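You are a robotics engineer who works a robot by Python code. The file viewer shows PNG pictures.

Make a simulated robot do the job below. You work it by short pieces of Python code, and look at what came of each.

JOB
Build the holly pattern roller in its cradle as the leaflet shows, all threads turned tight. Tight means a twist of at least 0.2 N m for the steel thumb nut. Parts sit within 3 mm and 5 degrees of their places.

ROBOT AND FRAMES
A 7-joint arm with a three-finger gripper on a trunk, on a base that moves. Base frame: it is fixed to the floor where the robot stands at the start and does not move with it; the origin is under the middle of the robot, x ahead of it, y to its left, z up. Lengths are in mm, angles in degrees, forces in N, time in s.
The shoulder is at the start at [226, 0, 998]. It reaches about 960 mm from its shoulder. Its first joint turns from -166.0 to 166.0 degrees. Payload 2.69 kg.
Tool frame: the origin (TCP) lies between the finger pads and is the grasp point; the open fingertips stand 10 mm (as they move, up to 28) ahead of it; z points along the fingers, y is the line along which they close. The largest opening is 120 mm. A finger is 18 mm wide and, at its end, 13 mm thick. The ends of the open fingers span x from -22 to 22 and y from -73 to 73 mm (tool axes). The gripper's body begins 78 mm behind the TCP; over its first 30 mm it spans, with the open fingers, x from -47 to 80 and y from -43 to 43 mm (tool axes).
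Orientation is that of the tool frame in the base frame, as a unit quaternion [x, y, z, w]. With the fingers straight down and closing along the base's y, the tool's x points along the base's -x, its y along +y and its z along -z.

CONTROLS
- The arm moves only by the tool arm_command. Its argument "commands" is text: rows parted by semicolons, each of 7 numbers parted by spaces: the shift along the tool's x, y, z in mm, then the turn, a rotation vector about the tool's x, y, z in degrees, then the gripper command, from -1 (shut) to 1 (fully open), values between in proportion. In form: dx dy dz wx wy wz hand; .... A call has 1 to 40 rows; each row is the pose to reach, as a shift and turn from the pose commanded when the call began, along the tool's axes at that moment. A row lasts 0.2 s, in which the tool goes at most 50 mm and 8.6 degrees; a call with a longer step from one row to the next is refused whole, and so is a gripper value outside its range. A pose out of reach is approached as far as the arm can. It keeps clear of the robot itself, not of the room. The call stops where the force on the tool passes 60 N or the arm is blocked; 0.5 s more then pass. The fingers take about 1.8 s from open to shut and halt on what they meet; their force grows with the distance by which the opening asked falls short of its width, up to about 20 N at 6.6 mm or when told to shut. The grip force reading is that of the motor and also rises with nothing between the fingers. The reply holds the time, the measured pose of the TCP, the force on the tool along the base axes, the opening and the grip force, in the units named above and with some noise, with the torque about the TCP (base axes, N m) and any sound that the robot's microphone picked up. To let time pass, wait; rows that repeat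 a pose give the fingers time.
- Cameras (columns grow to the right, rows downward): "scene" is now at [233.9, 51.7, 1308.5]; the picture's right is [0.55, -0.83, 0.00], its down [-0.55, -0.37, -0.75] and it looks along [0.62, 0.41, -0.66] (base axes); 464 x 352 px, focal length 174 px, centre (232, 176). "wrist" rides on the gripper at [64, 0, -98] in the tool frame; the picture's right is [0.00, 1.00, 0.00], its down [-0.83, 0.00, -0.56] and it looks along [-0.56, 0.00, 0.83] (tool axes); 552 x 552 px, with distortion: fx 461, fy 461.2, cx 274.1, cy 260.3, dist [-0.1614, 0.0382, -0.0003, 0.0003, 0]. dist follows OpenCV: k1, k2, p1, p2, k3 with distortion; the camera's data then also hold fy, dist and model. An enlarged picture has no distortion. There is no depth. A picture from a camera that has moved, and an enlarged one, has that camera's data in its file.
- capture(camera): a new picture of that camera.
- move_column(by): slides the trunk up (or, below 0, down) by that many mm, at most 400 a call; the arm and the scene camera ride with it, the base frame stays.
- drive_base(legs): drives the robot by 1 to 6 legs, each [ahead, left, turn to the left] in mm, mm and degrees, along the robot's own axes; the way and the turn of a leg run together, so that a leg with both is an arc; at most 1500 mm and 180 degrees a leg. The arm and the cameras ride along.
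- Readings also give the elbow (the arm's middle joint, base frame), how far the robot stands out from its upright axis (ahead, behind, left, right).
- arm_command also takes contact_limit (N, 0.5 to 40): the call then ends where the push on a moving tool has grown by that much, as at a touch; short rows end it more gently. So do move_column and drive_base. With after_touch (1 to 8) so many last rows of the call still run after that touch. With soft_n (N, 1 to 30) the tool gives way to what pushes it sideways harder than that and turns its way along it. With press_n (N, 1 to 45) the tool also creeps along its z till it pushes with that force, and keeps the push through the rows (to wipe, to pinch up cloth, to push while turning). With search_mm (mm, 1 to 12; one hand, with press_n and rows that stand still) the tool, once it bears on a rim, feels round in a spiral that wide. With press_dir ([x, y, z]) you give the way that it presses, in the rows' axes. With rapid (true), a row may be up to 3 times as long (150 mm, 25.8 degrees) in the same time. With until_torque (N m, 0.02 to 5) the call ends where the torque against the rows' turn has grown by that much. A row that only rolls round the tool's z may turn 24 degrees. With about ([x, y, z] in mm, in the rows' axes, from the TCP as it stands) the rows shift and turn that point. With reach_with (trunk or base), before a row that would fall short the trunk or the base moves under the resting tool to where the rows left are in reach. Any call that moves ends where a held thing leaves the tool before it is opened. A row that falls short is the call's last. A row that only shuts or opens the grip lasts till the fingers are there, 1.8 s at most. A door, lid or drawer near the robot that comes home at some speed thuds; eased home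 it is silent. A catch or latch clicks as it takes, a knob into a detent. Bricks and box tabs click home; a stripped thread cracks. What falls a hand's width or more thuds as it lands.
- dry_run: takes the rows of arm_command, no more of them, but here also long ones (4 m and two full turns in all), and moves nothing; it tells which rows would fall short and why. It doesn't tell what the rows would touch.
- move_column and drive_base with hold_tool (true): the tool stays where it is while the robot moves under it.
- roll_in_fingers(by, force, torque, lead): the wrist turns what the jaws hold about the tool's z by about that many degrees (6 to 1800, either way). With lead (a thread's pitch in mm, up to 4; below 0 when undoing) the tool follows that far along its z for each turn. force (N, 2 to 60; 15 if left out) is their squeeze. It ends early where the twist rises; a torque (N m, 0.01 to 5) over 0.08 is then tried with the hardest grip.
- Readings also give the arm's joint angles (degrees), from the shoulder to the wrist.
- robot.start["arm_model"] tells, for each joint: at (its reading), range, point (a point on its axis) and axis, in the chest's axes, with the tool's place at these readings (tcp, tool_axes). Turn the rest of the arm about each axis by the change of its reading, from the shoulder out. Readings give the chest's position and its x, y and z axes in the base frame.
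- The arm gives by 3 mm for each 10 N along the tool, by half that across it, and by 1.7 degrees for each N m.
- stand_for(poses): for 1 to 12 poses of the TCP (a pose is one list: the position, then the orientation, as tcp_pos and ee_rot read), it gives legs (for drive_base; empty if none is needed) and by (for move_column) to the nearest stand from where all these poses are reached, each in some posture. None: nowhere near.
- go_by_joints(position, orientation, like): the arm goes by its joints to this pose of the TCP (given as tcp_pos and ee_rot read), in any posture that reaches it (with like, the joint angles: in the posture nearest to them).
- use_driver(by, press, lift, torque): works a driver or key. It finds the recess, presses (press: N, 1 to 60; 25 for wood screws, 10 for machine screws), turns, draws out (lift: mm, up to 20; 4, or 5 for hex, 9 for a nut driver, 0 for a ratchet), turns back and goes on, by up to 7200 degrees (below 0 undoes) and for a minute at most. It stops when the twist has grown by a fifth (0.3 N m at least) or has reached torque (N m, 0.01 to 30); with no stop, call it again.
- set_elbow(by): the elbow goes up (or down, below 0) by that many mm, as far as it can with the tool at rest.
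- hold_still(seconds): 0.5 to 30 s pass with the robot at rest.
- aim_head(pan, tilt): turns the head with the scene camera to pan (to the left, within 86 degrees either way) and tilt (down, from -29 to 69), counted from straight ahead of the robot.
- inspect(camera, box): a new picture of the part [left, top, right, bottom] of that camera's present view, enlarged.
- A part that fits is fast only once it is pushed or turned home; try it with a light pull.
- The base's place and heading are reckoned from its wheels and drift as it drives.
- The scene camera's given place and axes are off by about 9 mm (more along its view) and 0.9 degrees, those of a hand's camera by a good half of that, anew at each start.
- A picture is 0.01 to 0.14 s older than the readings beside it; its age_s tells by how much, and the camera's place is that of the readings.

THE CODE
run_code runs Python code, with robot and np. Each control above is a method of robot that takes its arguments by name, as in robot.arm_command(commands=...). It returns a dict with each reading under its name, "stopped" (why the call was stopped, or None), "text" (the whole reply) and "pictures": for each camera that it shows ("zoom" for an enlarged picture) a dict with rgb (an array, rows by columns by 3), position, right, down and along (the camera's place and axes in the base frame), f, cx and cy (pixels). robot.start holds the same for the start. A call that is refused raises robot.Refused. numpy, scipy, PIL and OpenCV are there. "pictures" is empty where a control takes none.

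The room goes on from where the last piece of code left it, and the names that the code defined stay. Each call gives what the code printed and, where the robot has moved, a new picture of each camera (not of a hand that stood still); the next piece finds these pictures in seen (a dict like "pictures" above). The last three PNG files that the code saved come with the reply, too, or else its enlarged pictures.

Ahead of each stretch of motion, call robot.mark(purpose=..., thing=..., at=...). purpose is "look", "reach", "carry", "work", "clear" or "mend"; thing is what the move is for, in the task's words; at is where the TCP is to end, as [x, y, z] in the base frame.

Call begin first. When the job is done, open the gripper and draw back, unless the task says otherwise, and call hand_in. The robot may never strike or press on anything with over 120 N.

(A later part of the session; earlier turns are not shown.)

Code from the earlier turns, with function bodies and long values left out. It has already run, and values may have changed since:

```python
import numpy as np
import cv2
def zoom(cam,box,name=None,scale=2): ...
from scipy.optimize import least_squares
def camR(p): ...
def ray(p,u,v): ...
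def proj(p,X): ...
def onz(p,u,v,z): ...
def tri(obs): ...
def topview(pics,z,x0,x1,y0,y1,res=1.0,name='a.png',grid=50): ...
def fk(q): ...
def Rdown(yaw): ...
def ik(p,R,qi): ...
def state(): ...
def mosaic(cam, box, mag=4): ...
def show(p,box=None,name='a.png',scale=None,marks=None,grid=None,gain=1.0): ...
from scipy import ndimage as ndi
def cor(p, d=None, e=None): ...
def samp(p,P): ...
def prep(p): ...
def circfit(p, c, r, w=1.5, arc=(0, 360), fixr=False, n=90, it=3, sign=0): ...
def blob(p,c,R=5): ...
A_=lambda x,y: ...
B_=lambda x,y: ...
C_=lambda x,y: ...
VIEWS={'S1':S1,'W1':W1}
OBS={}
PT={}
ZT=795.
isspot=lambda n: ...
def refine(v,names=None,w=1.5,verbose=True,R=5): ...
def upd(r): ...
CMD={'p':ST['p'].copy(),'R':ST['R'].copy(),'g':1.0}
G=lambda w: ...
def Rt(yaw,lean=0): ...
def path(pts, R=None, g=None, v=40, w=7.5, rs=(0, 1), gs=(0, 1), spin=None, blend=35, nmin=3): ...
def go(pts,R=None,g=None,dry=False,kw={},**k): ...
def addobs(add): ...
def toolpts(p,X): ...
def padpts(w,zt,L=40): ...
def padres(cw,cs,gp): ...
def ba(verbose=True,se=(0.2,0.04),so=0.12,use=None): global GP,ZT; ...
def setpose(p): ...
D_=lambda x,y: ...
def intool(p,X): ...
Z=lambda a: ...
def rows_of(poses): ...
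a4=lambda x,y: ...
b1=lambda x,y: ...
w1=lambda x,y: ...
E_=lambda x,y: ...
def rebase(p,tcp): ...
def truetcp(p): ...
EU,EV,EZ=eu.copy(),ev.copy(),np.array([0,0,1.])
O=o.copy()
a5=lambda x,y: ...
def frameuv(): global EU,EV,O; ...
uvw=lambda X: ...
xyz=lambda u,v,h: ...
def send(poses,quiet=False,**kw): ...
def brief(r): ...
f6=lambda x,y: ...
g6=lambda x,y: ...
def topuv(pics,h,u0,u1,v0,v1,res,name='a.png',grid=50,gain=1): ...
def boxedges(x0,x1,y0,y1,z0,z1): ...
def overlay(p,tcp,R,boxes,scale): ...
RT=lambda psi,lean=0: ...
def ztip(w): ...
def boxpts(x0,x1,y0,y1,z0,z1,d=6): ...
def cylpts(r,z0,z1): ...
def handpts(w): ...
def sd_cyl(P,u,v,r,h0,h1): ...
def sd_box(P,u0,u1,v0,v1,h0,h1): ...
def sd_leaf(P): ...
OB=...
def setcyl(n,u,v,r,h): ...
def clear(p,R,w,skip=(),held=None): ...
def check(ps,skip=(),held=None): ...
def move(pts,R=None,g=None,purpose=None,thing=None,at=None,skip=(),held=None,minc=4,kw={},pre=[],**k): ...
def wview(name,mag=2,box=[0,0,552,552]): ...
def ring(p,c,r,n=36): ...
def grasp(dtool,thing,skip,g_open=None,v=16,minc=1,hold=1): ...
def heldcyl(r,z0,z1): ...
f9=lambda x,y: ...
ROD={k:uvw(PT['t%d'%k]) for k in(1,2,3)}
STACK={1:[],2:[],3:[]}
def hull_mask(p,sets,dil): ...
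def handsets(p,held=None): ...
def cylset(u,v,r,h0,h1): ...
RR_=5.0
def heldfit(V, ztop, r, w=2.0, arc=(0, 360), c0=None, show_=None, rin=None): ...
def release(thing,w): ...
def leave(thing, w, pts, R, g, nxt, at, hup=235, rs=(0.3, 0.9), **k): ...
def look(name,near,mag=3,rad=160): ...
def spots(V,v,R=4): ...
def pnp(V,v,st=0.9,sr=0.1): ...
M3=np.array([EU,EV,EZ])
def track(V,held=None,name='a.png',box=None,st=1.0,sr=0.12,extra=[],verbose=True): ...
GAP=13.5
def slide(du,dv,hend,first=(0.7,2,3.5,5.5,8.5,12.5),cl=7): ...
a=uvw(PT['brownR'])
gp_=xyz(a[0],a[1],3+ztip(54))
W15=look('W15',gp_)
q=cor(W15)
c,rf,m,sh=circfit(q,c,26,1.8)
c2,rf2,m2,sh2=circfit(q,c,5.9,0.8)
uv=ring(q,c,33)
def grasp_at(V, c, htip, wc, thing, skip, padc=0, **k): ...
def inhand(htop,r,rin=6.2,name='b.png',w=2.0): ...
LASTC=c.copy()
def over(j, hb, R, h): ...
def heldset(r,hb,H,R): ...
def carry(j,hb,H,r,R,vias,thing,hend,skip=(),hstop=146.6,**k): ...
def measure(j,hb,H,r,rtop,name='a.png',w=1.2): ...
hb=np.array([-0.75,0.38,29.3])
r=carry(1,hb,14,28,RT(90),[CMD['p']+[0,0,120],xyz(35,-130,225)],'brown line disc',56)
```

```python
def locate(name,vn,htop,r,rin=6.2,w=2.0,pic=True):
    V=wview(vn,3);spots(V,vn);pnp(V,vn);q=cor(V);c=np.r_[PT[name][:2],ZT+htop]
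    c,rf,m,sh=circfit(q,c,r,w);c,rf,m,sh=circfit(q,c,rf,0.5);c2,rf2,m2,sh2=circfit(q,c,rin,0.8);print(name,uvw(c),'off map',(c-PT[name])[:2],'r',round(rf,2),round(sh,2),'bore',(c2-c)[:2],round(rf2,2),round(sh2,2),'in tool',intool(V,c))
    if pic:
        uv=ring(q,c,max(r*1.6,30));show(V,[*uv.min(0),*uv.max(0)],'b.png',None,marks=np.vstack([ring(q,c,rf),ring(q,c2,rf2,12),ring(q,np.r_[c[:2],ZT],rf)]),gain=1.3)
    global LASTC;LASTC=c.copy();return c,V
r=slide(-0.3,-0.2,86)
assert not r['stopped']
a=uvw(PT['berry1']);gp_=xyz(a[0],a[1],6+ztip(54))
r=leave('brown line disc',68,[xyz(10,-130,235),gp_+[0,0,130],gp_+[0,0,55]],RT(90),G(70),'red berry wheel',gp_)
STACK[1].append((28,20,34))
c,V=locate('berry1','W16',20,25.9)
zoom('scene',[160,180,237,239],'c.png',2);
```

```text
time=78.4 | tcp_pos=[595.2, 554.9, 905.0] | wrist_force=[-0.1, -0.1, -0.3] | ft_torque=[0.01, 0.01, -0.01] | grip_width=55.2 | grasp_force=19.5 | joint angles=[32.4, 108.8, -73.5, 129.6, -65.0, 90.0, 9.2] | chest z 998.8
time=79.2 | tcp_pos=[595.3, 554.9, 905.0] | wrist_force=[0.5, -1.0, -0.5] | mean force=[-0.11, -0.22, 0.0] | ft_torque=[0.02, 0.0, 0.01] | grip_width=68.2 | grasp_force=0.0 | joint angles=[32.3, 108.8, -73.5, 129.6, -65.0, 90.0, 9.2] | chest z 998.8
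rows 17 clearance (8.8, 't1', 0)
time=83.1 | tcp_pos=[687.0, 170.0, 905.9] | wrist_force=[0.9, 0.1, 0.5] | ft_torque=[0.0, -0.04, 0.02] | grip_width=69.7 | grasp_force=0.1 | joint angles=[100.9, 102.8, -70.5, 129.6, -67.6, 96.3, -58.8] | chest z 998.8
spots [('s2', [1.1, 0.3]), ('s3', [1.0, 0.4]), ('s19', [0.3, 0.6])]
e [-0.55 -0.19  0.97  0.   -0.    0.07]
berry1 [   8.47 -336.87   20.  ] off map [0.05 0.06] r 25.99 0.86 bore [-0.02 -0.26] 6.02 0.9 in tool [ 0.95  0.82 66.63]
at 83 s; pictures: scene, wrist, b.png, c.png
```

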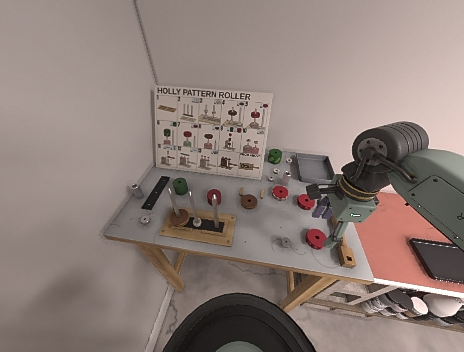

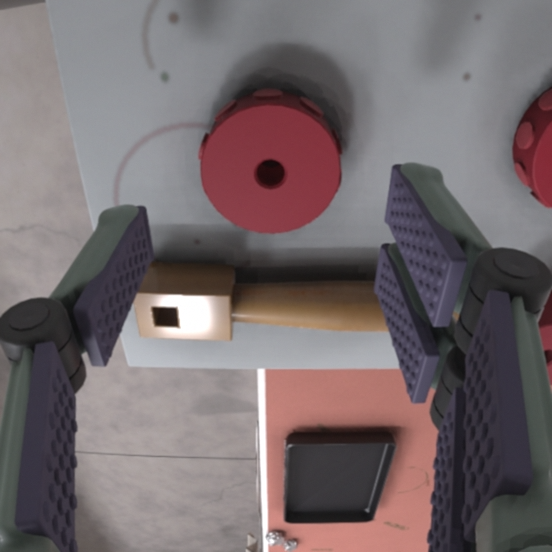

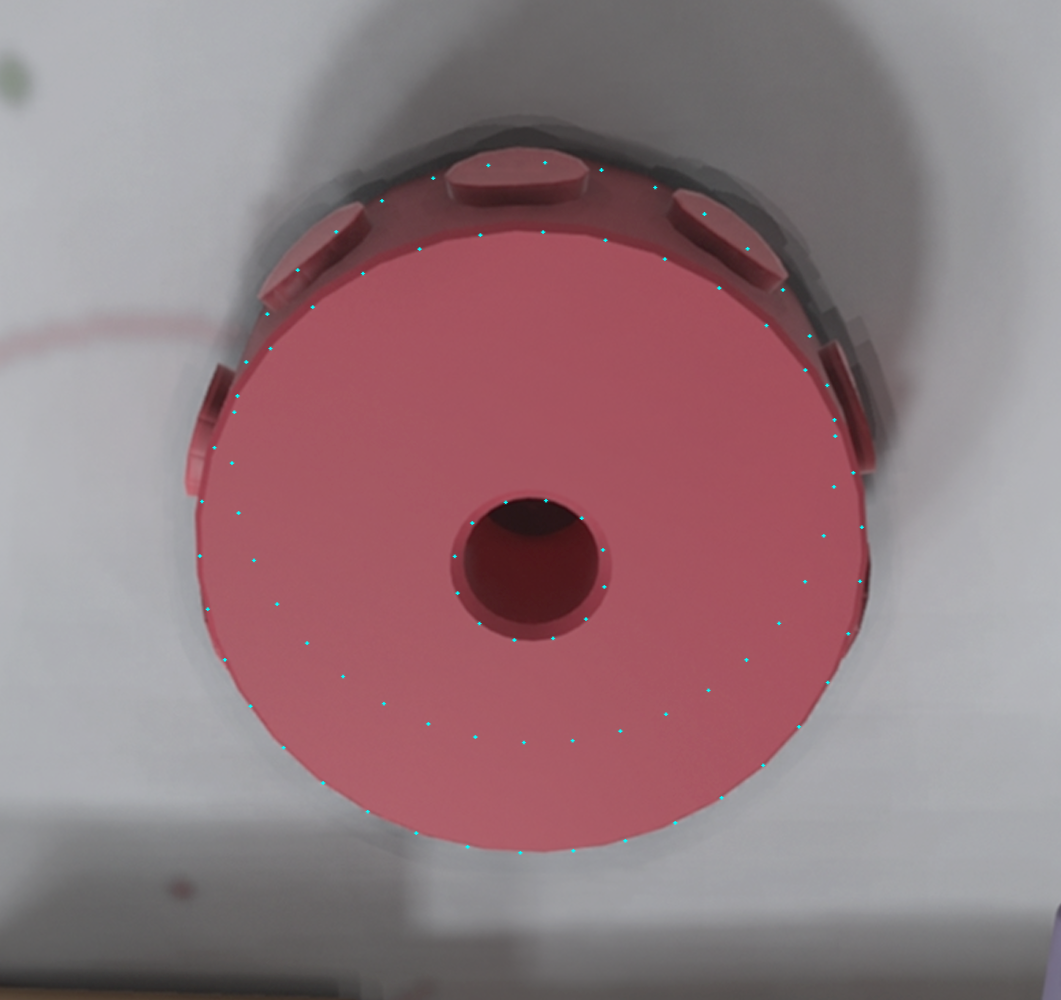

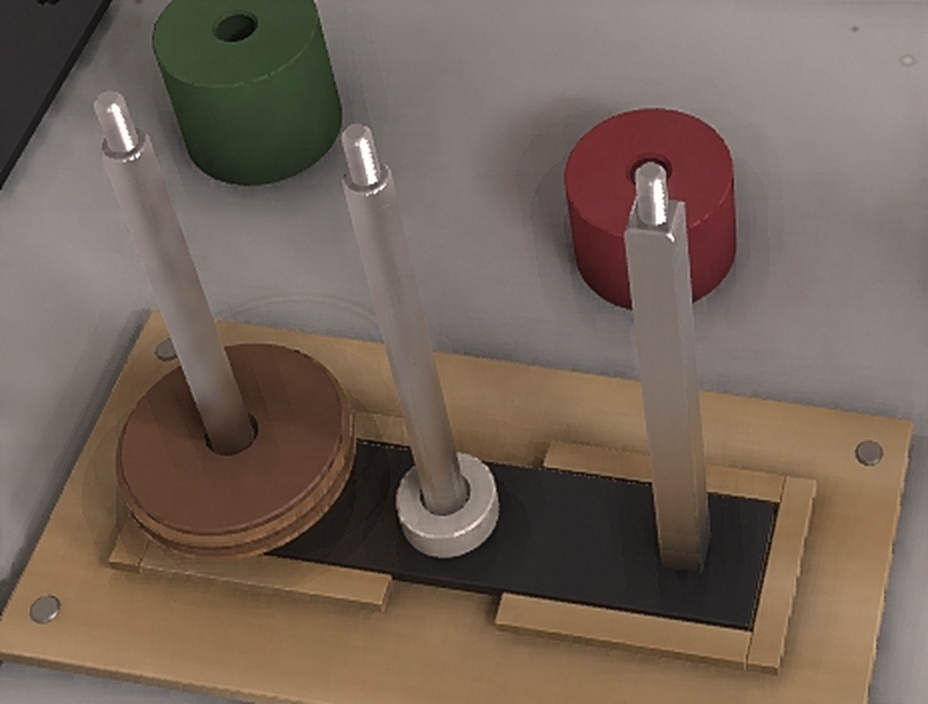

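```python
r=grasp_at(V,c,4,54,'red berry wheel',['berry1'])
h1,h2,V=inhand(20,25.95)
```

```text
arm err [-0.61 -1.   -1.56] move [  0.27   0.39 -56.45]
clearance (33.3, 'handle', 2)
time=85.7 | tcp_pos=[687.9, 173.2, 850.9] | wrist_force=[-0.1, 0.5, -0.2] | mean force=[0.06, -0.21, 0.06] | ft_torque=[0.03, -0.03, -0.03] | grip_width=55.0 | grasp_force=19.0 | joint angles=[100.6, 99.4, -78.1, 132.7, -74.9, 92.4, -57.5] | chest z 998.8
spots []
tcp [   8.99 -336.36   31.52] held tool [-0.34  0.42 11.52] r 25.81 1.0 by size [-0.72  0.4  12.07] bore [-0.52  0.33 11.52] 6.12 0.91
at 86 s; pictures: scene, wrist, b.png
```

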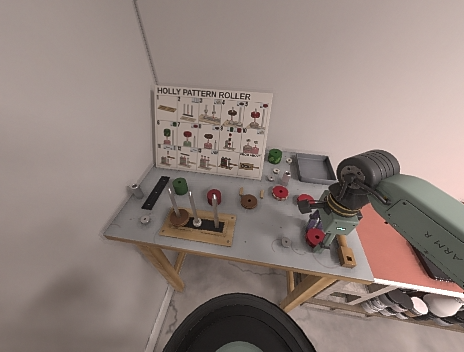

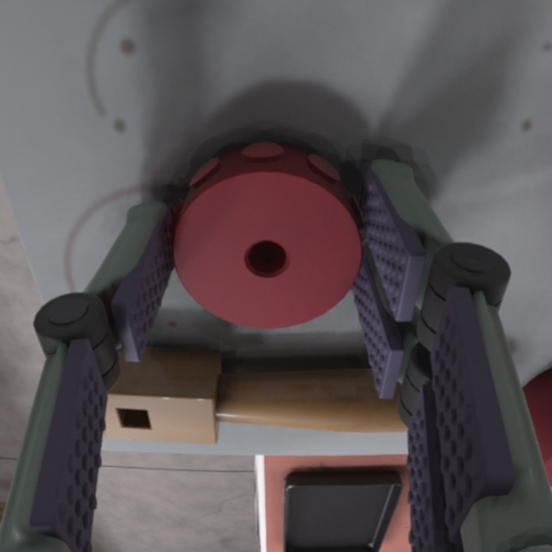

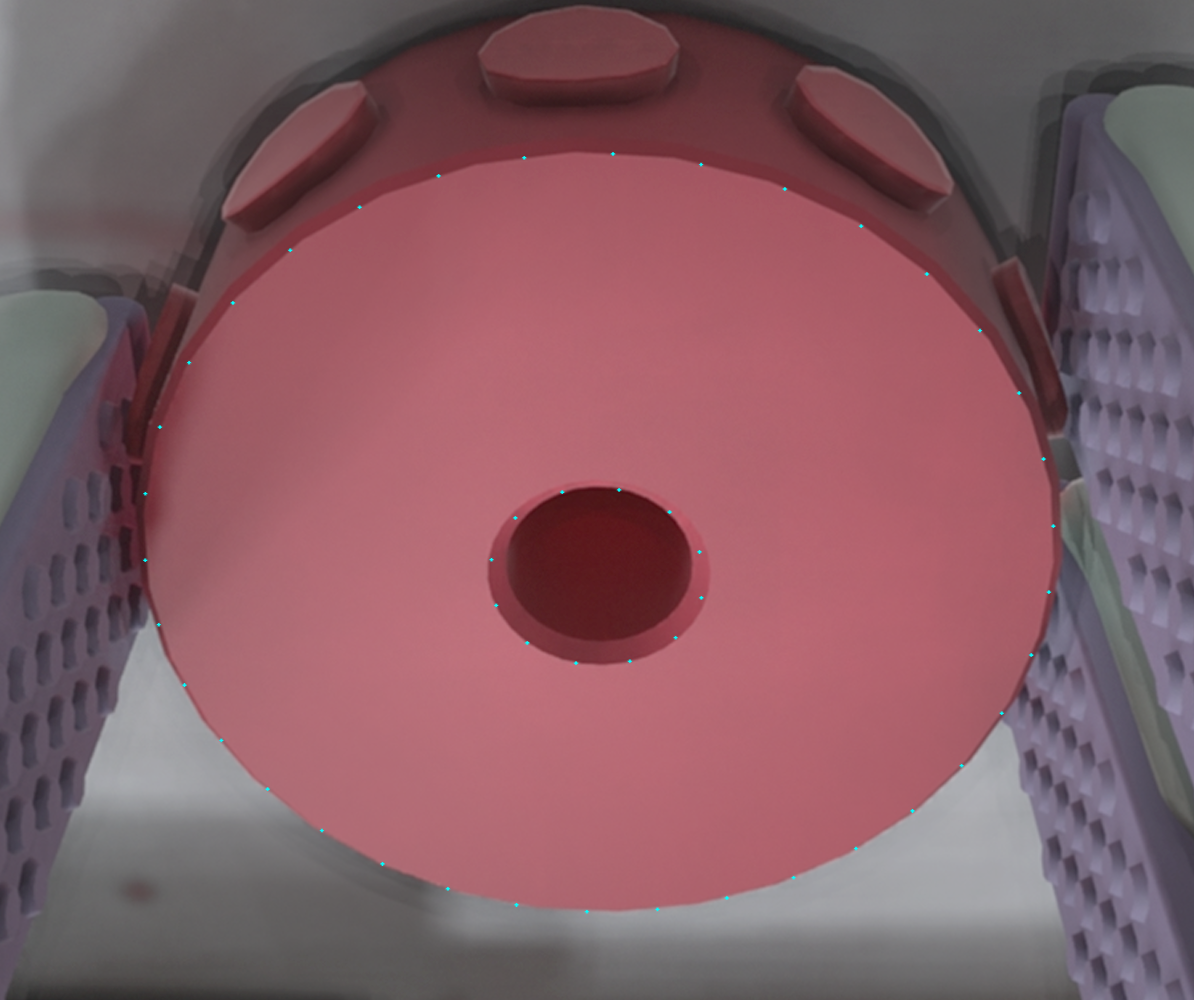

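```python
OB.pop('berry1');hb=np.array([-0.5,0.4,31.8])
r=carry(1,hb,20,28,RT(90),[CMD['p']+[0,0,120],xyz(5,-140,226)],'red berry wheel',54)
assert not r['stopped']
d,err,V=measure(1,hb,20,28,25.9)
if np.abs(d).max()<1.8:
    dd=d+0.4*err[:2];r=slide(dd[0],dd[1],86)
a=uvw(PT['holly']);print(a)
for ps_,ln in [(90,8),(90,12),(90,15),(105,10),(105,15),(120,10),(120,15),(135,12),(75,12),(60,15)]:
    R=RT(ps_,ln);p=xyz(a[0],a[1],24)-R[:,2]*17
    print(ps_,ln,[clear(p+[0,0,z],R,66,['holly']) for z in(0,30,60,100)],clear(p,R,66,['holly','leaf']))
```

```text
rows 16 clearance (20.7, 't2', 15)
time=89.3 | tcp_pos=[595.9, 556.5, 1017.2] | wrist_force=[-1.0, 0.5, -0.4] | ft_torque=[0.03, -0.01, 0.01] | grip_width=55.0 | grasp_force=19.6 | joint angles=[31.5, 115.0, -61.0, 118.5, -53.5, 100.6, 6.1] | chest z 999.3
time=90.7 | tcp_pos=[595.9, 555.2, 996.2] | wrist_force=[0.4, -0.9, -0.1] | ft_torque=[0.0, -0.01, 0.01] | grip_width=55.0 | grasp_force=19.9 | joint angles=[32.1, 113.7, -62.7, 120.9, -55.2, 98.9, 6.5] | chest z 999.3
e [ 0.81 -0.   -0.77  0.02  0.02  0.  ] n 208 inl 0.97 
tcp err [0.83 0.32 0.04] bottom [  0.76  56.88 146.64] top seen - model [0.11 0.01 0.  ] r 25.86 0.97 rod - part [-0.88 -0.3 ]
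time=95.6 | tcp_pos=[595.9, 555.7, 906.1] | wrist_force=[0.2, -0.4, -0.9] | ft_torque=[0.02, 0.0, 0.0] | grip_width=55.0 | grasp_force=19.6 | joint angles=[32.3, 108.5, -73.2, 129.4, -65.0, 90.6, 9.1] | chest z 999.2
[ 348.04 -225.17   43.97]
90 8 [(12.0, 'wallB'), (12.0, 'wallB'), (7.8, 'leaf'), (-2.4, 'leaf')] (12.0, 'wallB')
90 12 [(12.0, 'wallB'), (12.0, 'wallB'), (6.4, 'leaf'), (-2.4, 'leaf')] (12.0, 'wallB')
90 15 [(12.0, 'wallB'), (12.0, 'wallB'), (10.6, 'leaf'), (2.0, 'leaf')] (12.0, 'wallB')
105 10 [(-1.3, 'wallB'), (-1.3, 'wallB'), (-1.3, 'wallB'), (-1.9, 'leaf')] (-1.3, 'wallB')
105 15 [(-7.8, 'wallB'), (-7.8, 'wallB'), (-7.8, 'wallB'), (-7.8, 'wallB')] (-7.8, 'wallB')
120 10 [(-13.3, 'wallB'), (-13.3, 'wallB'), (-13.3, 'wallB'), (-13.3, 'wallB')] (-13.3, 'wallB')
120 15 [(-25.7, 'wallB'), (-25.7, 'wallB'), (-25.7, 'wallB'), (-25.7, 'wallB')] (-25.7, 'wallB')
135 12 [(-30.9, 'wallB'), (-30.9, 'wallB'), (-30.9, 'wallB'), (-30.9, 'wallB')] (-30.9, 'wallB')
75 12 [(16.3, 'wB'), (20.4, 'wallB'), (18.3, 'leaf'), (5.6, 'leaf')] (16.3, 'wB')
60 15 [(20.6, 'wA'), (22.5, 'wallB'), (22.5, 'wallB'), (16.3, 'leaf')] (20.6, 'wA')
at 96 s; pictures: scene, wrist, a.png
```

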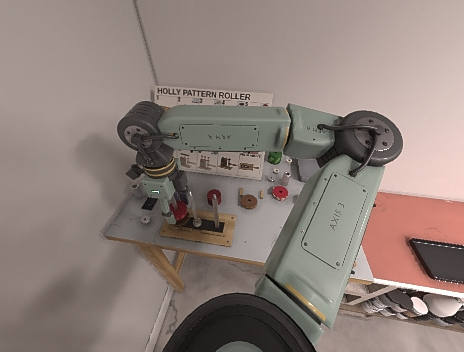

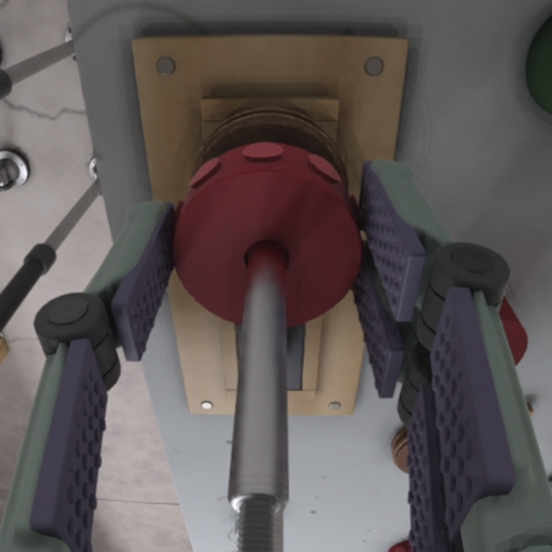

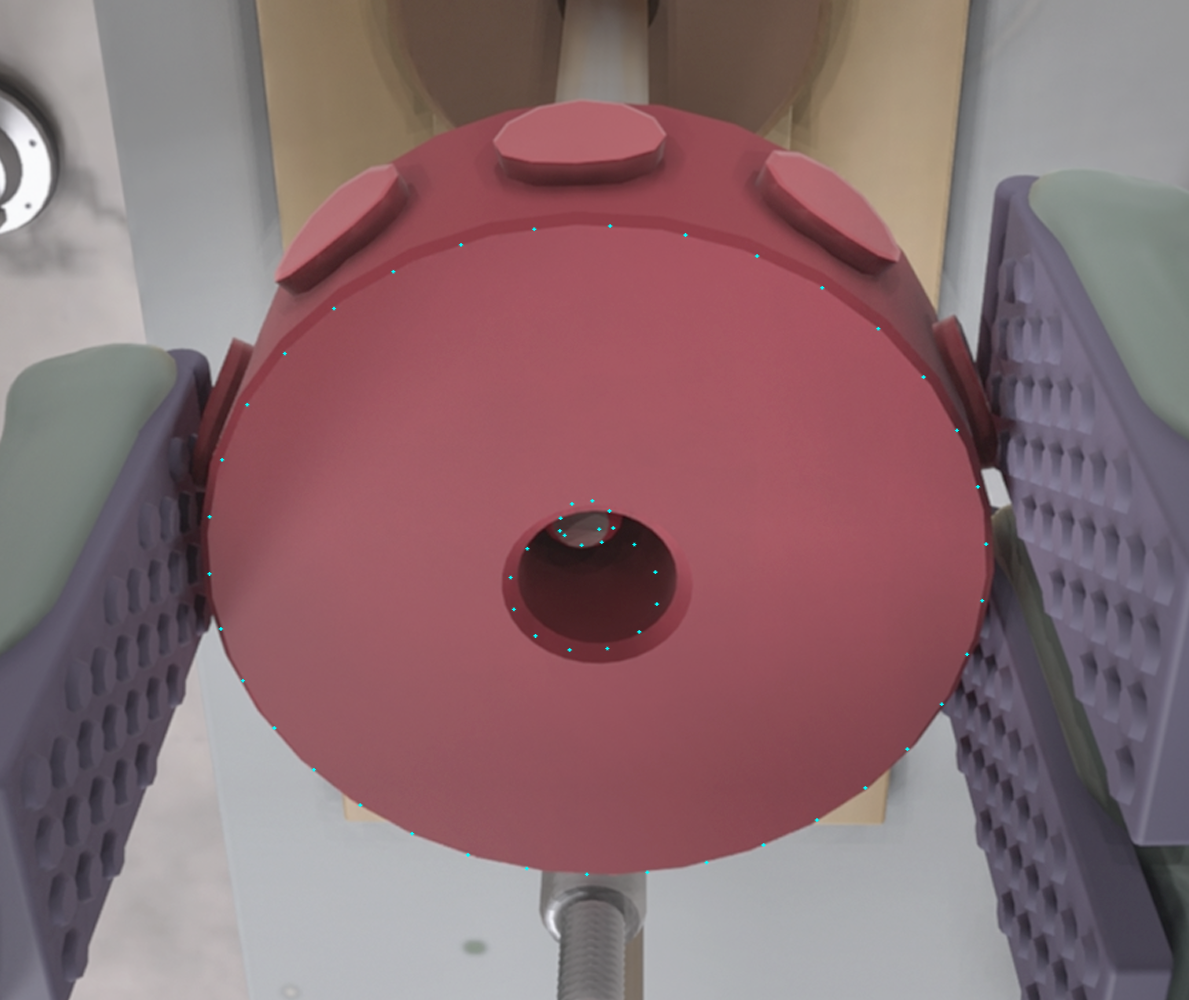

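```python
assert not r['stopped']
Rg=RT(62,15);gp_=xyz(a[0],a[1],20)-Rg[:,2]*27
vias=[xyz(30,-120,235),gp_-Rg[:,2]*150+xyz(-25,-10,0)-O,gp_-Rg[:,2]*62]
print([clear(gp_-Rg[:,2]*s_,Rg,70,['holly']) for s_ in(0,20,40,62,100,150)])
r=leave('red berry wheel',68,vias,Rg,G(70),'green holly wheel',gp_,rs=(0.3,0.8),minc=6)
STACK[1].append((28,34,54))
c,V=locate('holly','W17',44,25.9)
zoom('scene',[160,180,237,239],'c.png',2);zoom('scene',[235,90,335,190],'a.png',2);
```

```text
[(20.7, 'wA'), (24.0, 'wallB'), (26.4, 'wallB'), (27.0, 'leaf'), (26.7, 'leaf'), (38.1, 'leaf')]
time=96.2 | tcp_pos=[595.9, 555.7, 906.1] | wrist_force=[0.1, 0.1, 0.4] | mean force=[-0.13, -0.15, -0.04] | ft_torque=[-0.01, -0.01, -0.03] | grip_width=68.0 | grasp_force=0.0 | joint angles=[32.3, 108.5, -73.2, 129.4, -65.0, 90.6, 9.1] | chest z 999.3
rows 20 clearance (8.4, 't1', 0)
time=100.9 | tcp_pos=[990.7, 330.4, 925.8] | wrist_force=[-0.8, 0.8, -0.6] | ft_torque=[0.0, 0.01, 0.01] | grip_width=69.4 | grasp_force=0.0 | joint angles=[50.1, 98.2, -76.9, 72.1, -76.5, 93.3, -37.9] | chest z 999.5
spots [('s9', [-0.1, 0.7])]
e [ 0.2   0.46 -0.02  0.02 -0.01 -0.  ]
holly [ 348.51 -225.45   44.  ] off map [ 0.52 -0.18] r 26.22 0.96 bore [-0.25 -0.53] 5.87 0.93 in tool [ 6.34  0.11 66.06]
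at 101 s; pictures: scene, wrist, b.png, c.png, a.png
```

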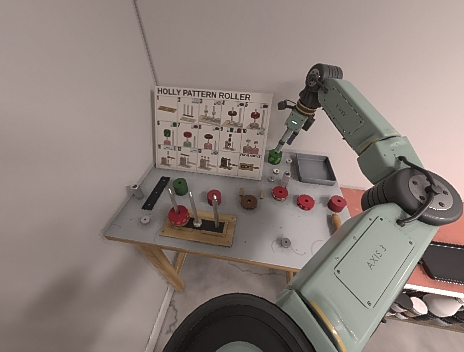

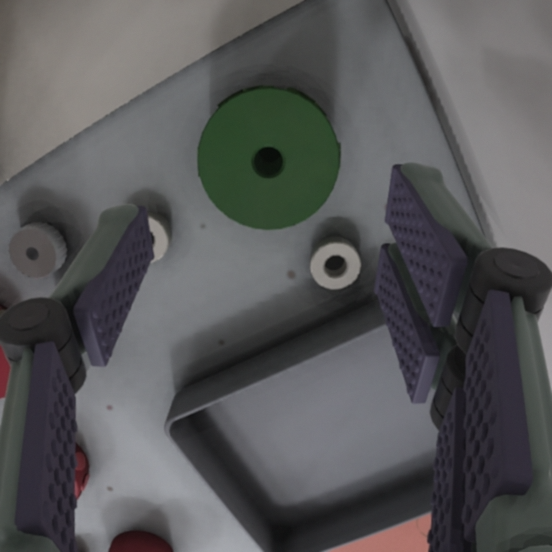

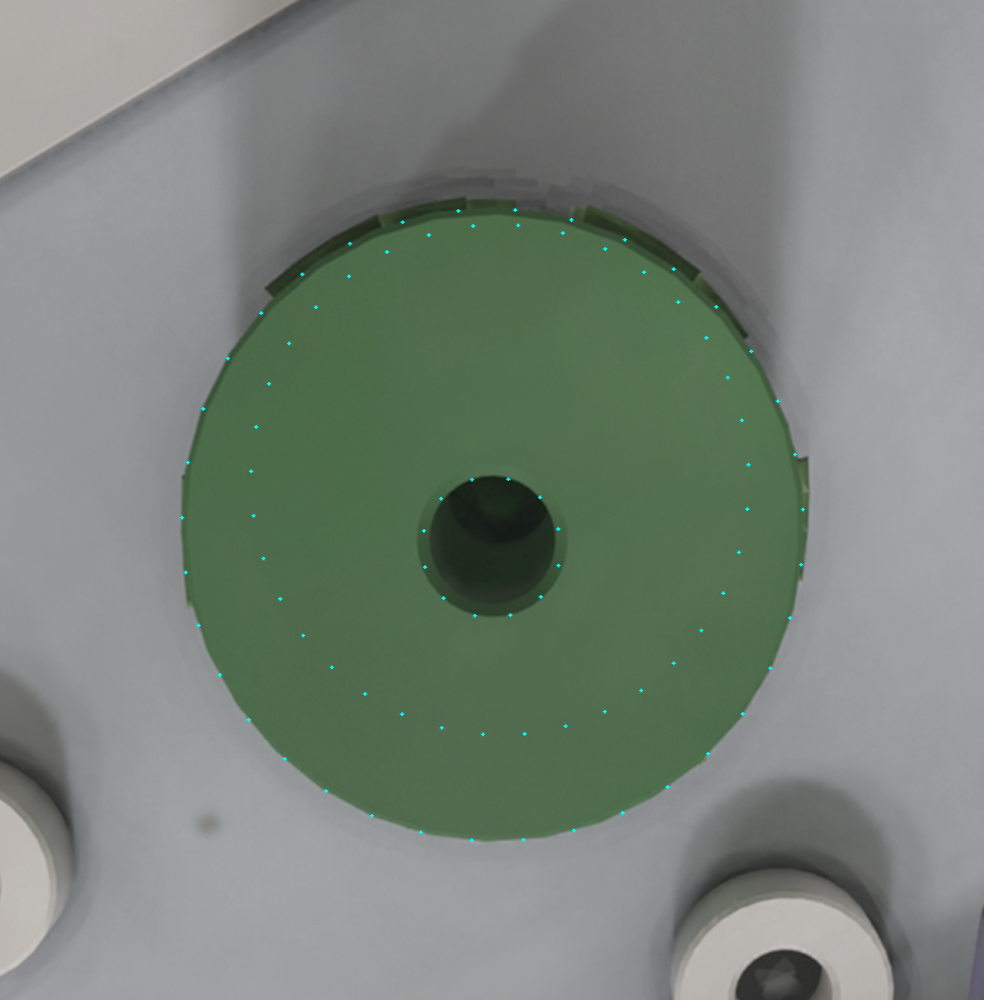

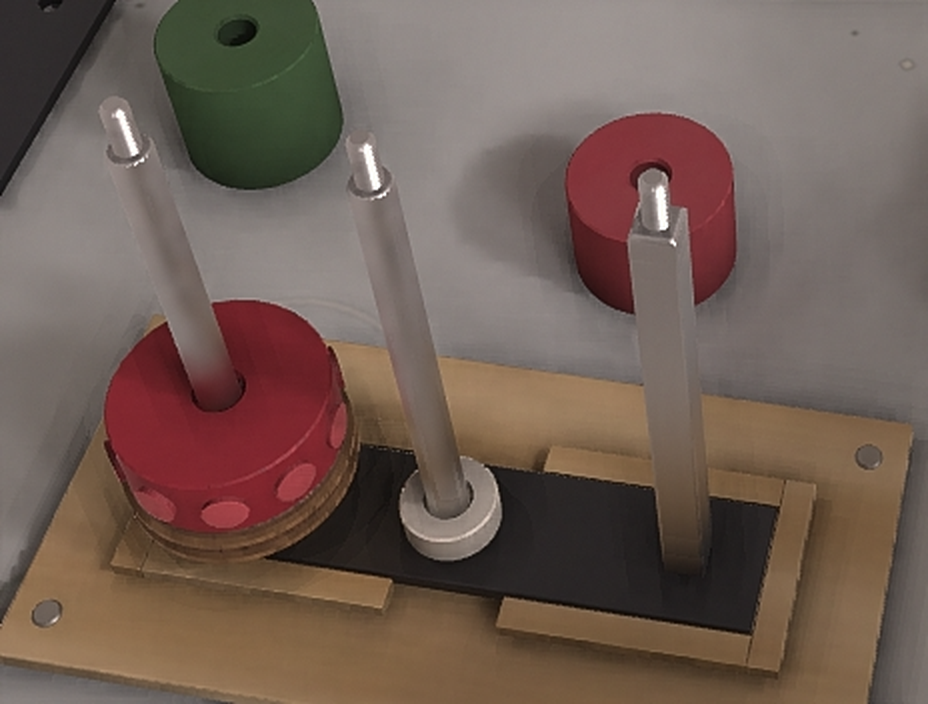

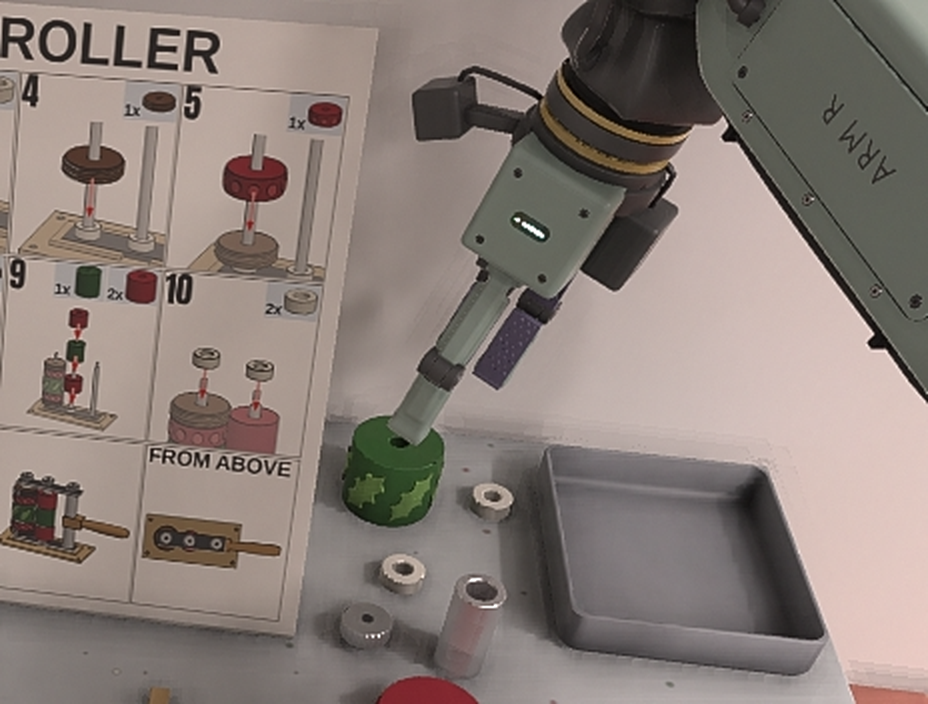

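```python
tgt=np.r_[c[:2],ZT+31]-CMD['R'][:,2]*14.5-0.3*(truetcp(V)[0]-CMD['p'])
r=grasp((tgt-CMD['p'])@CMD['R'],'green holly wheel',['holly'])
h1,h2,V=inhand(44,26.1)
```

```text
clearance (19.7, 'wallB', 5)
time=103.5 | tcp_pos=[995.8, 349.1, 862.7] | wrist_force=[-0.3, 0.8, 0.1] | mean force=[0.08, 0.06, 0.18] | ft_torque=[0.02, 0.0, 0.0] | grip_width=55.4 | grasp_force=19.8 | joint angles=[49.0, 93.6, -80.6, 74.2, -79.9, 88.1, -36.6] | chest z 999.5
spots [('s9', [-0.4, -0.2])]
e [ 0.27 -0.21  0.04 -0.01 -0.01  0.  ]
tcp [ 347.27 -228.52   44.2 ] held tool [ 3.36 -0.13  1.11] r 26.26 0.79 by size [ 3.77 -0.11  0.53] bore [ 2.71 -0.24  0.93] 6.01 0.93
at 104 s; pictures: scene, wrist, b.png
```

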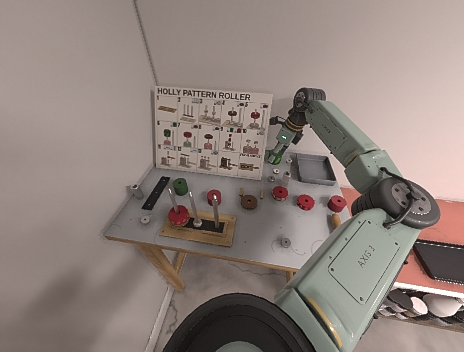

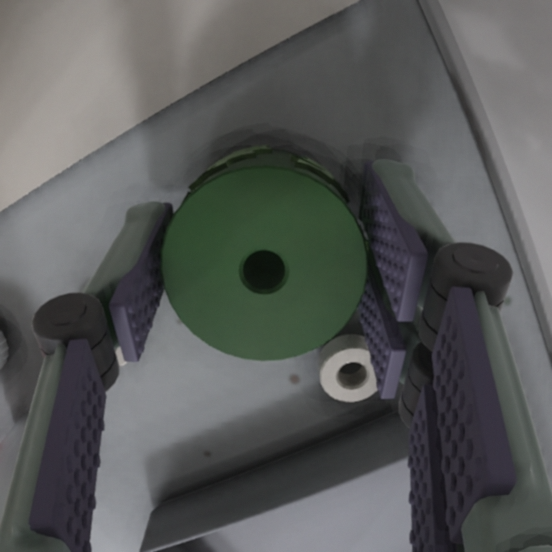

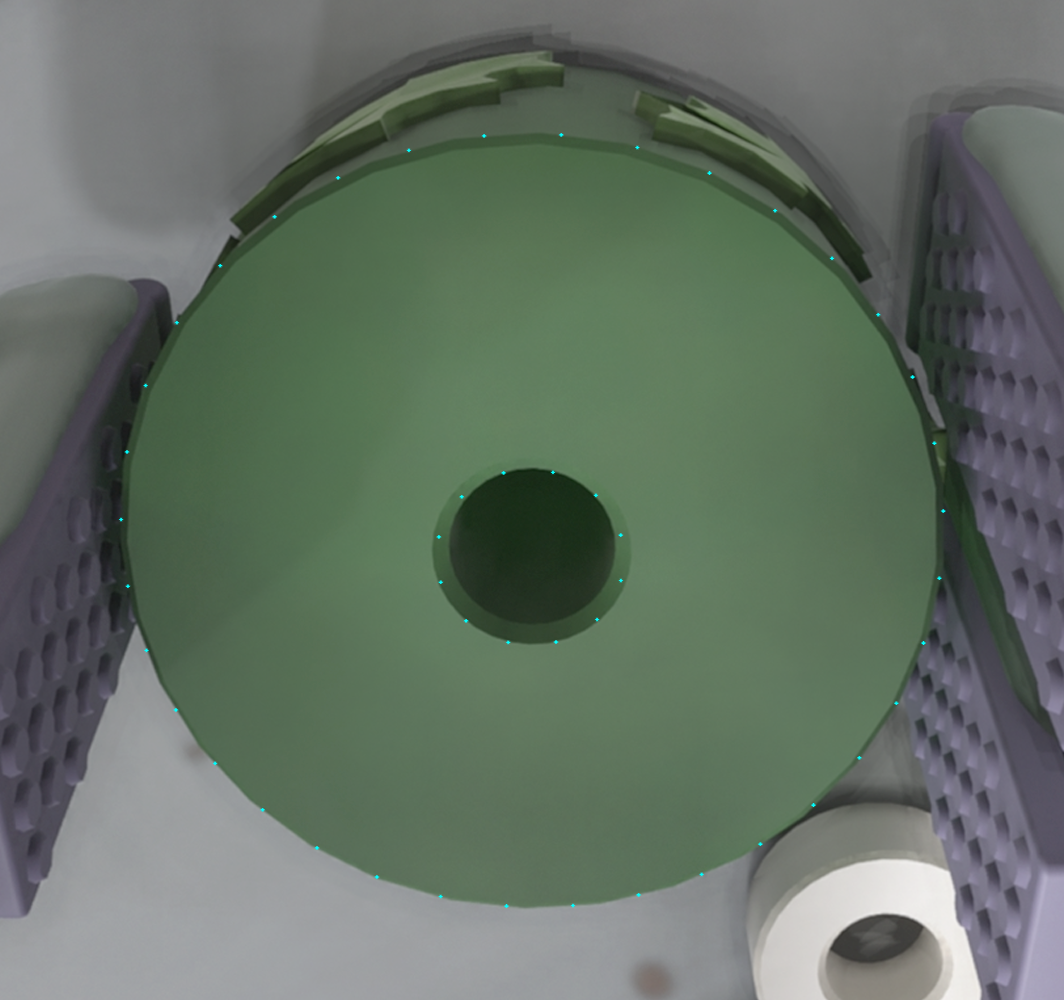

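```python
def track(V,held=None,name='a.png',box=None,st=1.0,sr=0.12,extra=[],verbose=True,sf=0.4):
    q0=cor(V,None,np.zeros(6));k=V['f']/461;mh=hull_mask(q0,handsets(V,held),int(4*k));mh|=cv2.dilate((V['rgb'].max(2)==0).astype(np.uint8),np.ones((15,15),np.uint8))
    st_=[cylset(*ROD[j][:2],r,h0,h1) for j in ROD for r,h0,h1 in STACK[j]]+extra;rods=[cylset(*ROD[j][:2],7 if j==3 else 5,10,158) for j in ROD]
    ms=mh|hull_mask(q0,st_,int(5*k));ma=ms|hull_mask(q0,rods,int(7*k))
    X=[];T=[];grp=[]
    def line(a,b,g,mask,d=3):
        a,b=xyz(*a),xyz(*b);n=int(np.linalg.norm(b-a)/d)
        if n<1:return
        P=a+(b-a)*((np.arange(n)+.5)/n)[:,None];addp(P,np.tile((b-a)/np.linalg.norm(b-a),(n,1)),g,mask)
    def circ(c,r,g,mask,da=0.5):
        a=np.arange(0,6.28,da);addp(np.array([xyz(c[0]+r*np.cos(t),c[1]+r*np.sin(t),c[2]) for t in a]),np.array([-np.sin(t)*EU+np.cos(t)*EV for t in a]),g,mask)
    def addp(P,Tn,g,mask):
        uv=proj(q0,P);H,W=mask.shape;ok=(uv[:,0]>15)&(uv[:,0]<W-15)&(uv[:,1]>15)&(uv[:,1]<H-15)&((P-q0['position'])@q0['along']>30)
        ok[ok]=mask[uv[ok,1].astype(int),uv[ok,0].astype(int)]==0;X.extend(P[ok]);T.extend(Tn[ok]);grp.extend([g]*ok.sum())
    cu=uvw(q0['position']);hb=5.4
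    for sg in(1,-1):
        line((sg*49.9,-103,hb if cu[0]*sg<50 else 0),(sg*49.9,103,hb if cu[0]*sg<50 else 0),'bu%d'%sg,ma)
        line((-48,sg*105,hb if cu[1]*sg<105 else 0),(48,sg*105,hb if cu[1]*sg<105 else 0),'bv%d'%sg,ma)
        line((-16,sg*75.5,10.1),(16,sg*75.5,10.1),'iv%d'%sg,ma,4)
        for s2 in(1,-1):
            line((sg*17.5,s2*16,10.1),(sg*17.5,s2*74,10.1),'iu%d'%sg,ma,4)
            if (cu[1]-s2*GAP)*s2>0:line((sg*18.3,s2*GAP,10.1),(sg*24.8,s2*GAP,10.1),'gap%d'%s2,ma,0.8)
    for n in('scrBL','scrBR','scrFL','scrFR'):circ(uvw(PT[n]),3.5,n,ma)
    for j in ROD:
        c=ROD[j];d=cu[:2]-c[:2];D=np.linalg.norm(d);d/=D;n_=np.array([-d[1],d[0]]);h0=max([12]+[s_[2]+2 for s_ in STACK[j]])
        oth=mh|hull_mask(q0,[s_ for i,s_ in enumerate(rods) if i+1!=j and np.linalg.norm(ROD[i+1][:2]-cu[:2])<D]+[cylset(*ROD[i][:2],r,a,b) for i in ROD if i!=j and np.linalg.norm(ROD[i][:2]-cu[:2])<D for r,a,b in STACK[i]]+extra,int(5*k))
        if h0<158 and cu[2]>200:circ(c,2.0,'rodtip%d'%j,oth,0.25)
        for sg in(1,-1):
            for r,a,b in(([(RR_,h0,141)] if j<3 and h0<136 else [])+([(2.95,max(146,h0),155.5)] if h0<152 else [])):
                if D>r+1:e=c[:2]+r*(d*r/D+sg*n_*np.sqrt(1-(r/D)**2));line((*e,a),(*e,b),'rod%d%s%d'%(j,'s' if r>3 else 't',sg),oth,3 if r>3 else 1.0)
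    X0=np.array(X);T=np.array(T);grp=np.array(grp);e=np.zeros(9);sm={a:V[a] for a in('position','right','down','along','f','cx','cy','cam')}
    fr=np.array([g.startswith('rod') for g in grp])[:,None];vv=((X0-O)@EV)[:,None]/56
    XX=lambda x:X0+fr*((x[6]+x[8]*vv)*EU+x[7]*EV)
    for rng,fs in((2.2,0.5),(1.3,0.25),(0.8,0.15)):
        X=XX(e);q=cor(V,None,e[:6]);uv=proj(q,X);t=proj(q,X+T*0.1)-uv;t/=np.linalg.norm(t,axis=1)[:,None];n=np.stack([-t[:,1],t[:,0]],1);sc=((X-q['position'])@q['along'])/q['f']
        ss=np.linspace(-rng,rng,33);I=0
        for o_ in(-1.5,0,1.5):
            P=uv[:,None,:]+n[:,None,:]*(ss[None,:]/sc[:,None])[...,None]+t[:,None,:]*o_
            I=I+np.stack([ndi.map_coordinates(V['fl'][...,c],[P[...,1],P[...,0]],order=1,mode='nearest') for c in range(3)],-1)/3
        I=np.concatenate([I,1.5*(I[...,:1]-I[...,2:])],-1)
        g=np.linalg.norm(ndi.gaussian_filter1d(I,1.0,axis=1,order=1,mode='nearest'),axis=2)/(ss[1]-ss[0]);j=np.clip((g*np.exp(-0.5*(ss/rng/0.9)**2)).argmax(1),1,31);i=np.arange(len(j))
        den=g[i,j-1]-2*g[i,j]+g[i,j+1];off=np.clip(0.5*(g[i,j-1]-g[i,j+1])/np.where(np.abs(den)>1e-6,den,1e9),-1,1)
        E=uv+n*((ss[j]+off*(ss[1]-ss[0]))/sc)[:,None];wt=np.clip(g[i,j]/40,0.05,1)
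        res=lambda x:((proj(cor(sm,None,x[:6]),XX(x))-E)*n).sum(1)*sc
        w2=wt.copy()
        for it in range(5):
            e=least_squares(lambda x:np.r_[res(x)*np.sqrt(w2)/0.5,x[:3]/st,x[3:6]/sr,x[6:8]/sf,x[8]/(sf/2)],e).x;w2=wt/(1+(res(e)/fs)**2)
    V['e']=e[:6];rs=res(e);V['rod']={j:ROD[j]+[e[6]+e[8]*ROD[j][1]/56,e[7],0] for j in ROD}
    print('e',e[:6],'frame',e[6:],'n',len(X),'inl',(np.abs(rs)<0.3).mean().round(2),{g_:round(float(np.median(rs[grp==g_])),2) for g_ in map(str,np.unique(grp))} if verbose else '')
    if name:show(V,box,name,None,marks=proj(cor(V),XX(e)),gain=1.3)
    return e
def measure(j,hb,H,r,rtop,name='a.png',w=1.2):
    R=CMD['R'];V=wview(None,3);track(V,heldset(r+1,hb,H,R),name=None,verbose=False);t,R=truetcp(V);q=cor(V);rj=V['rod'][j]
    b=t+R@np.array(hb);c=b+H*EZ;c2,rf,m,sh=circfit(q,c,rtop,w);c2,rf,m,sh=circfit(q,c2,rf,0.5)
    print('tcp err',M3@(t-CMD['p']),'bottom',uvw(b),'top seen - model',M3@(c2-c),'r',round(rf,2),round(sh,2),'rod - part',(rj-uvw(c2))[:2])
    uv=ring(q,c,max(r*1.6,22));show(V,[*uv.min(0),*uv.max(0)],name,None,marks=np.vstack([ring(q,c2,rf),ring(q,xyz(*rj),1.9,8),ring(q,xyz(*rj[:2],uvw(c)[2]),5,12)]),gain=1.3)
    return (rj-uvw(c2))[:2],M3@(t-CMD['p']),V
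def stackob():
    for j in STACK:
        for i,(r_,a_,b_) in enumerate(STACK[j]):OB['st%d_%d'%(j,i)]=(lambda j,r_,a_,b_:lambda P:sd_cyl(P,ROD[j][0],ROD[j][1],r_,a_,b_))(j,r_,a_,b_)
stackob();OB.pop('holly')
hb=np.array([-8.29,-0.15,43.55])
for ps_ in(62,75,90,105):
    R=RT(ps_,15);print(ps_,[clear(over(1,hb,R,h),R,w_) for h,w_ in((54,55),(54,68),(70,68))])
```

```text
62 [(-0.0, 't2'), (-0.4, 't2'), (5.4, 't2')]
75 [(7.4, 't2'), (8.1, 't2'), (13.6, 't2')]
90 [(8.8, 't2'), (8.8, 't2'), (24.8, 't2')]
105 [(8.8, 't2'), (8.8, 't2'), (23.6, 't2')]
at 104 s; pictures: none, as the robot has not moved
```

```python
R0=CMD['R'].copy();p0=CMD['p'].copy()
r=carry(1,hb,44,28,RT(95,15),[p0+20*EZ-R0[:,2]*5,p0-R0[:,2]*150+xyz(-30,-10,0)-O,xyz(30,-130,240)],'green holly wheel',54,rs=(0.4,0.85))
assert not r['stopped']
d,err,V=measure(1,hb,44,28,26.2)
```

```text
rows 20 clearance (20.7, 't2', 19)
time=107.8 | tcp_pos=[596.1, 551.6, 1029.2] | wrist_force=[0.1, 0.8, -0.6] | ft_torque=[0.0, 0.03, 0.05] | grip_width=55.4 | grasp_force=19.6 | joint angles=[41.7, 110.2, -55.2, 122.6, -52.1, 90.2, -3.2] | chest z 998.4
time=109.2 | tcp_pos=[598.3, 552.3, 1008.7] | wrist_force=[0.1, 0.0, -0.9] | ft_torque=[-0.02, 0.02, 0.02] | grip_width=55.4 | grasp_force=19.4 | joint angles=[42.1, 108.8, -57.2, 124.9, -54.1, 88.5, -3.1] | chest z 998.5
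e [ 0.74 -0.57 -0.47  0.15 -0.07 -0.07] frame [ 0.23 -0.45  0.01] n 232 inl 0.96 
tcp err [ 1.15  0.52 -0.22] bottom [  1.08  57.15 146.38] top seen - model [0.07 0.24 0.  ] r 26.28 0.91 rod - part [-0.93 -1.24]
at 109 s; pictures: scene, wrist, a.png
```

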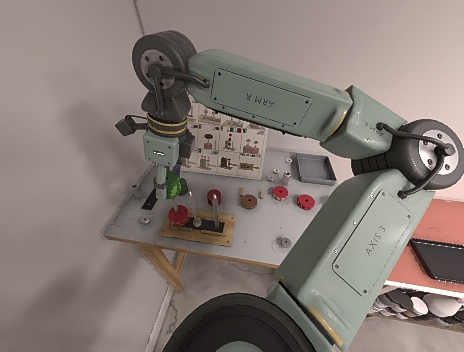

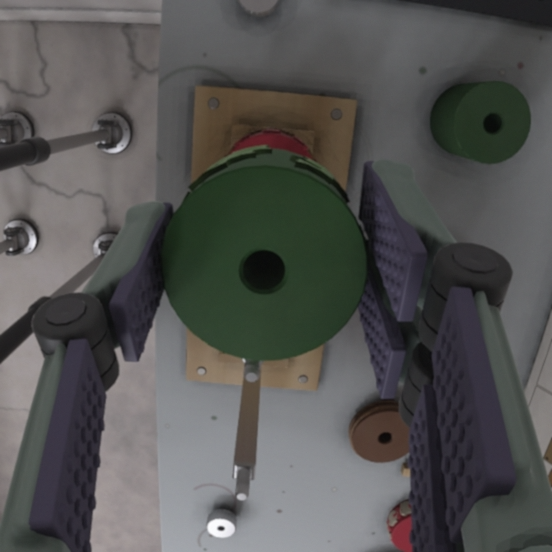

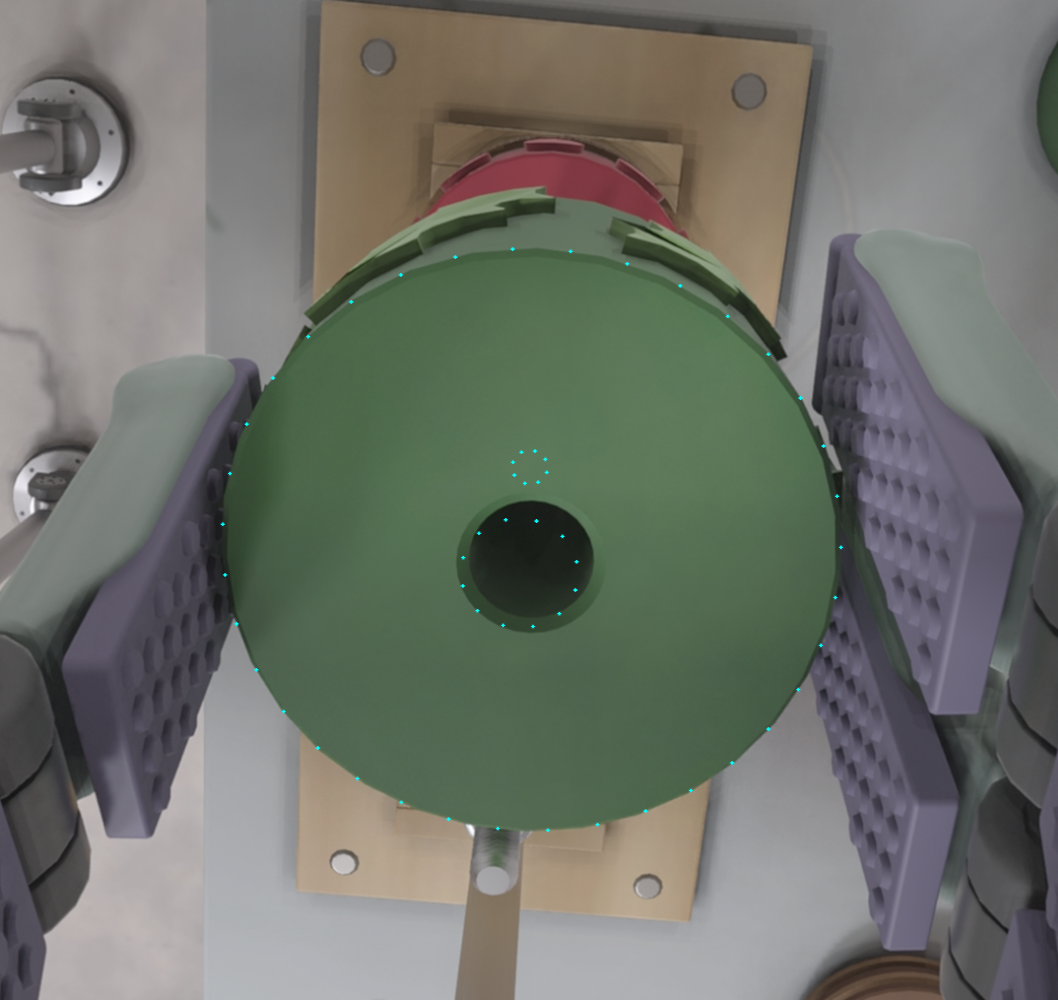

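```python
r=slide(-0.5,-0.8,99.0)
print(uvw(CMD['p']))
assert uvw(CMD['p'])[2]<102
a=uvw(PT['berry2']);gp_=xyz(a[0],a[1],4+ztip(54))
r=leave('green holly wheel',68,[xyz(50,-130,238),gp_+[0,0,130],gp_+[0,0,55]],RT(80),G(70),'red berry wheel',gp_,hup=240)
STACK[1].append((28,54,98));stackob()
c,V=locate('berry2','W18',20,25.9)
zoom('scene',[155,175,232,234],'c.png',2);
```

```text
time=114.3 | tcp_pos=[596.9, 550.7, 917.2] | wrist_force=[0.3, 0.4, -0.1] | ft_torque=[-0.04, 0.04, 0.03] | grip_width=55.4 | grasp_force=19.7 | joint angles=[43.7, 103.3, -68.0, 134.0, -64.6, 80.7, -1.7] | chest z 998.5
[-0.08 52.55 99.  ]
time=114.8 | tcp_pos=[596.9, 550.7, 917.1] | wrist_force=[0.8, -0.1, -0.2] | mean force=[-0.16, -0.33, 0.11] | ft_torque=[-0.02, 0.0, -0.01] | grip_width=68.1 | grasp_force=0.1 | joint angles=[43.7, 103.4, -68.1, 134.0, -64.6, 80.7, -1.7] | chest z 998.5
rows 17 clearance (12.4, 't2', 0)
time=118.6 | tcp_pos=[810.0, 209.6, 905.3] | wrist_force=[0.3, -0.6, 0.5] | ft_torque=[-0.01, 0.01, -0.03] | grip_width=69.7 | grasp_force=0.2 | joint angles=[79.9, 104.2, -78.3, 110.0, -72.5, 96.0, -48.3] | chest z 999.3
spots [('s2', [0.0, 0.5]), ('s3', [-0.0, 0.4]), ('s4', [-0.3, 0.3]), ('s5', [-0.7, 0.5]), ('s18', [-0.5, 0.9])]
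e [ 0.29  0.7  -0.71  0.02 -0.01 -0.02]
berry2 [ 136.02 -325.76   20.  ] off map [ 0.67 -0.24] r 25.98 0.92 bore [-0.06 -0.26] 6.02 0.91 in tool [ 0.05  0.2  66.96]
at 119 s; pictures: scene, wrist, b.png, c.png
```

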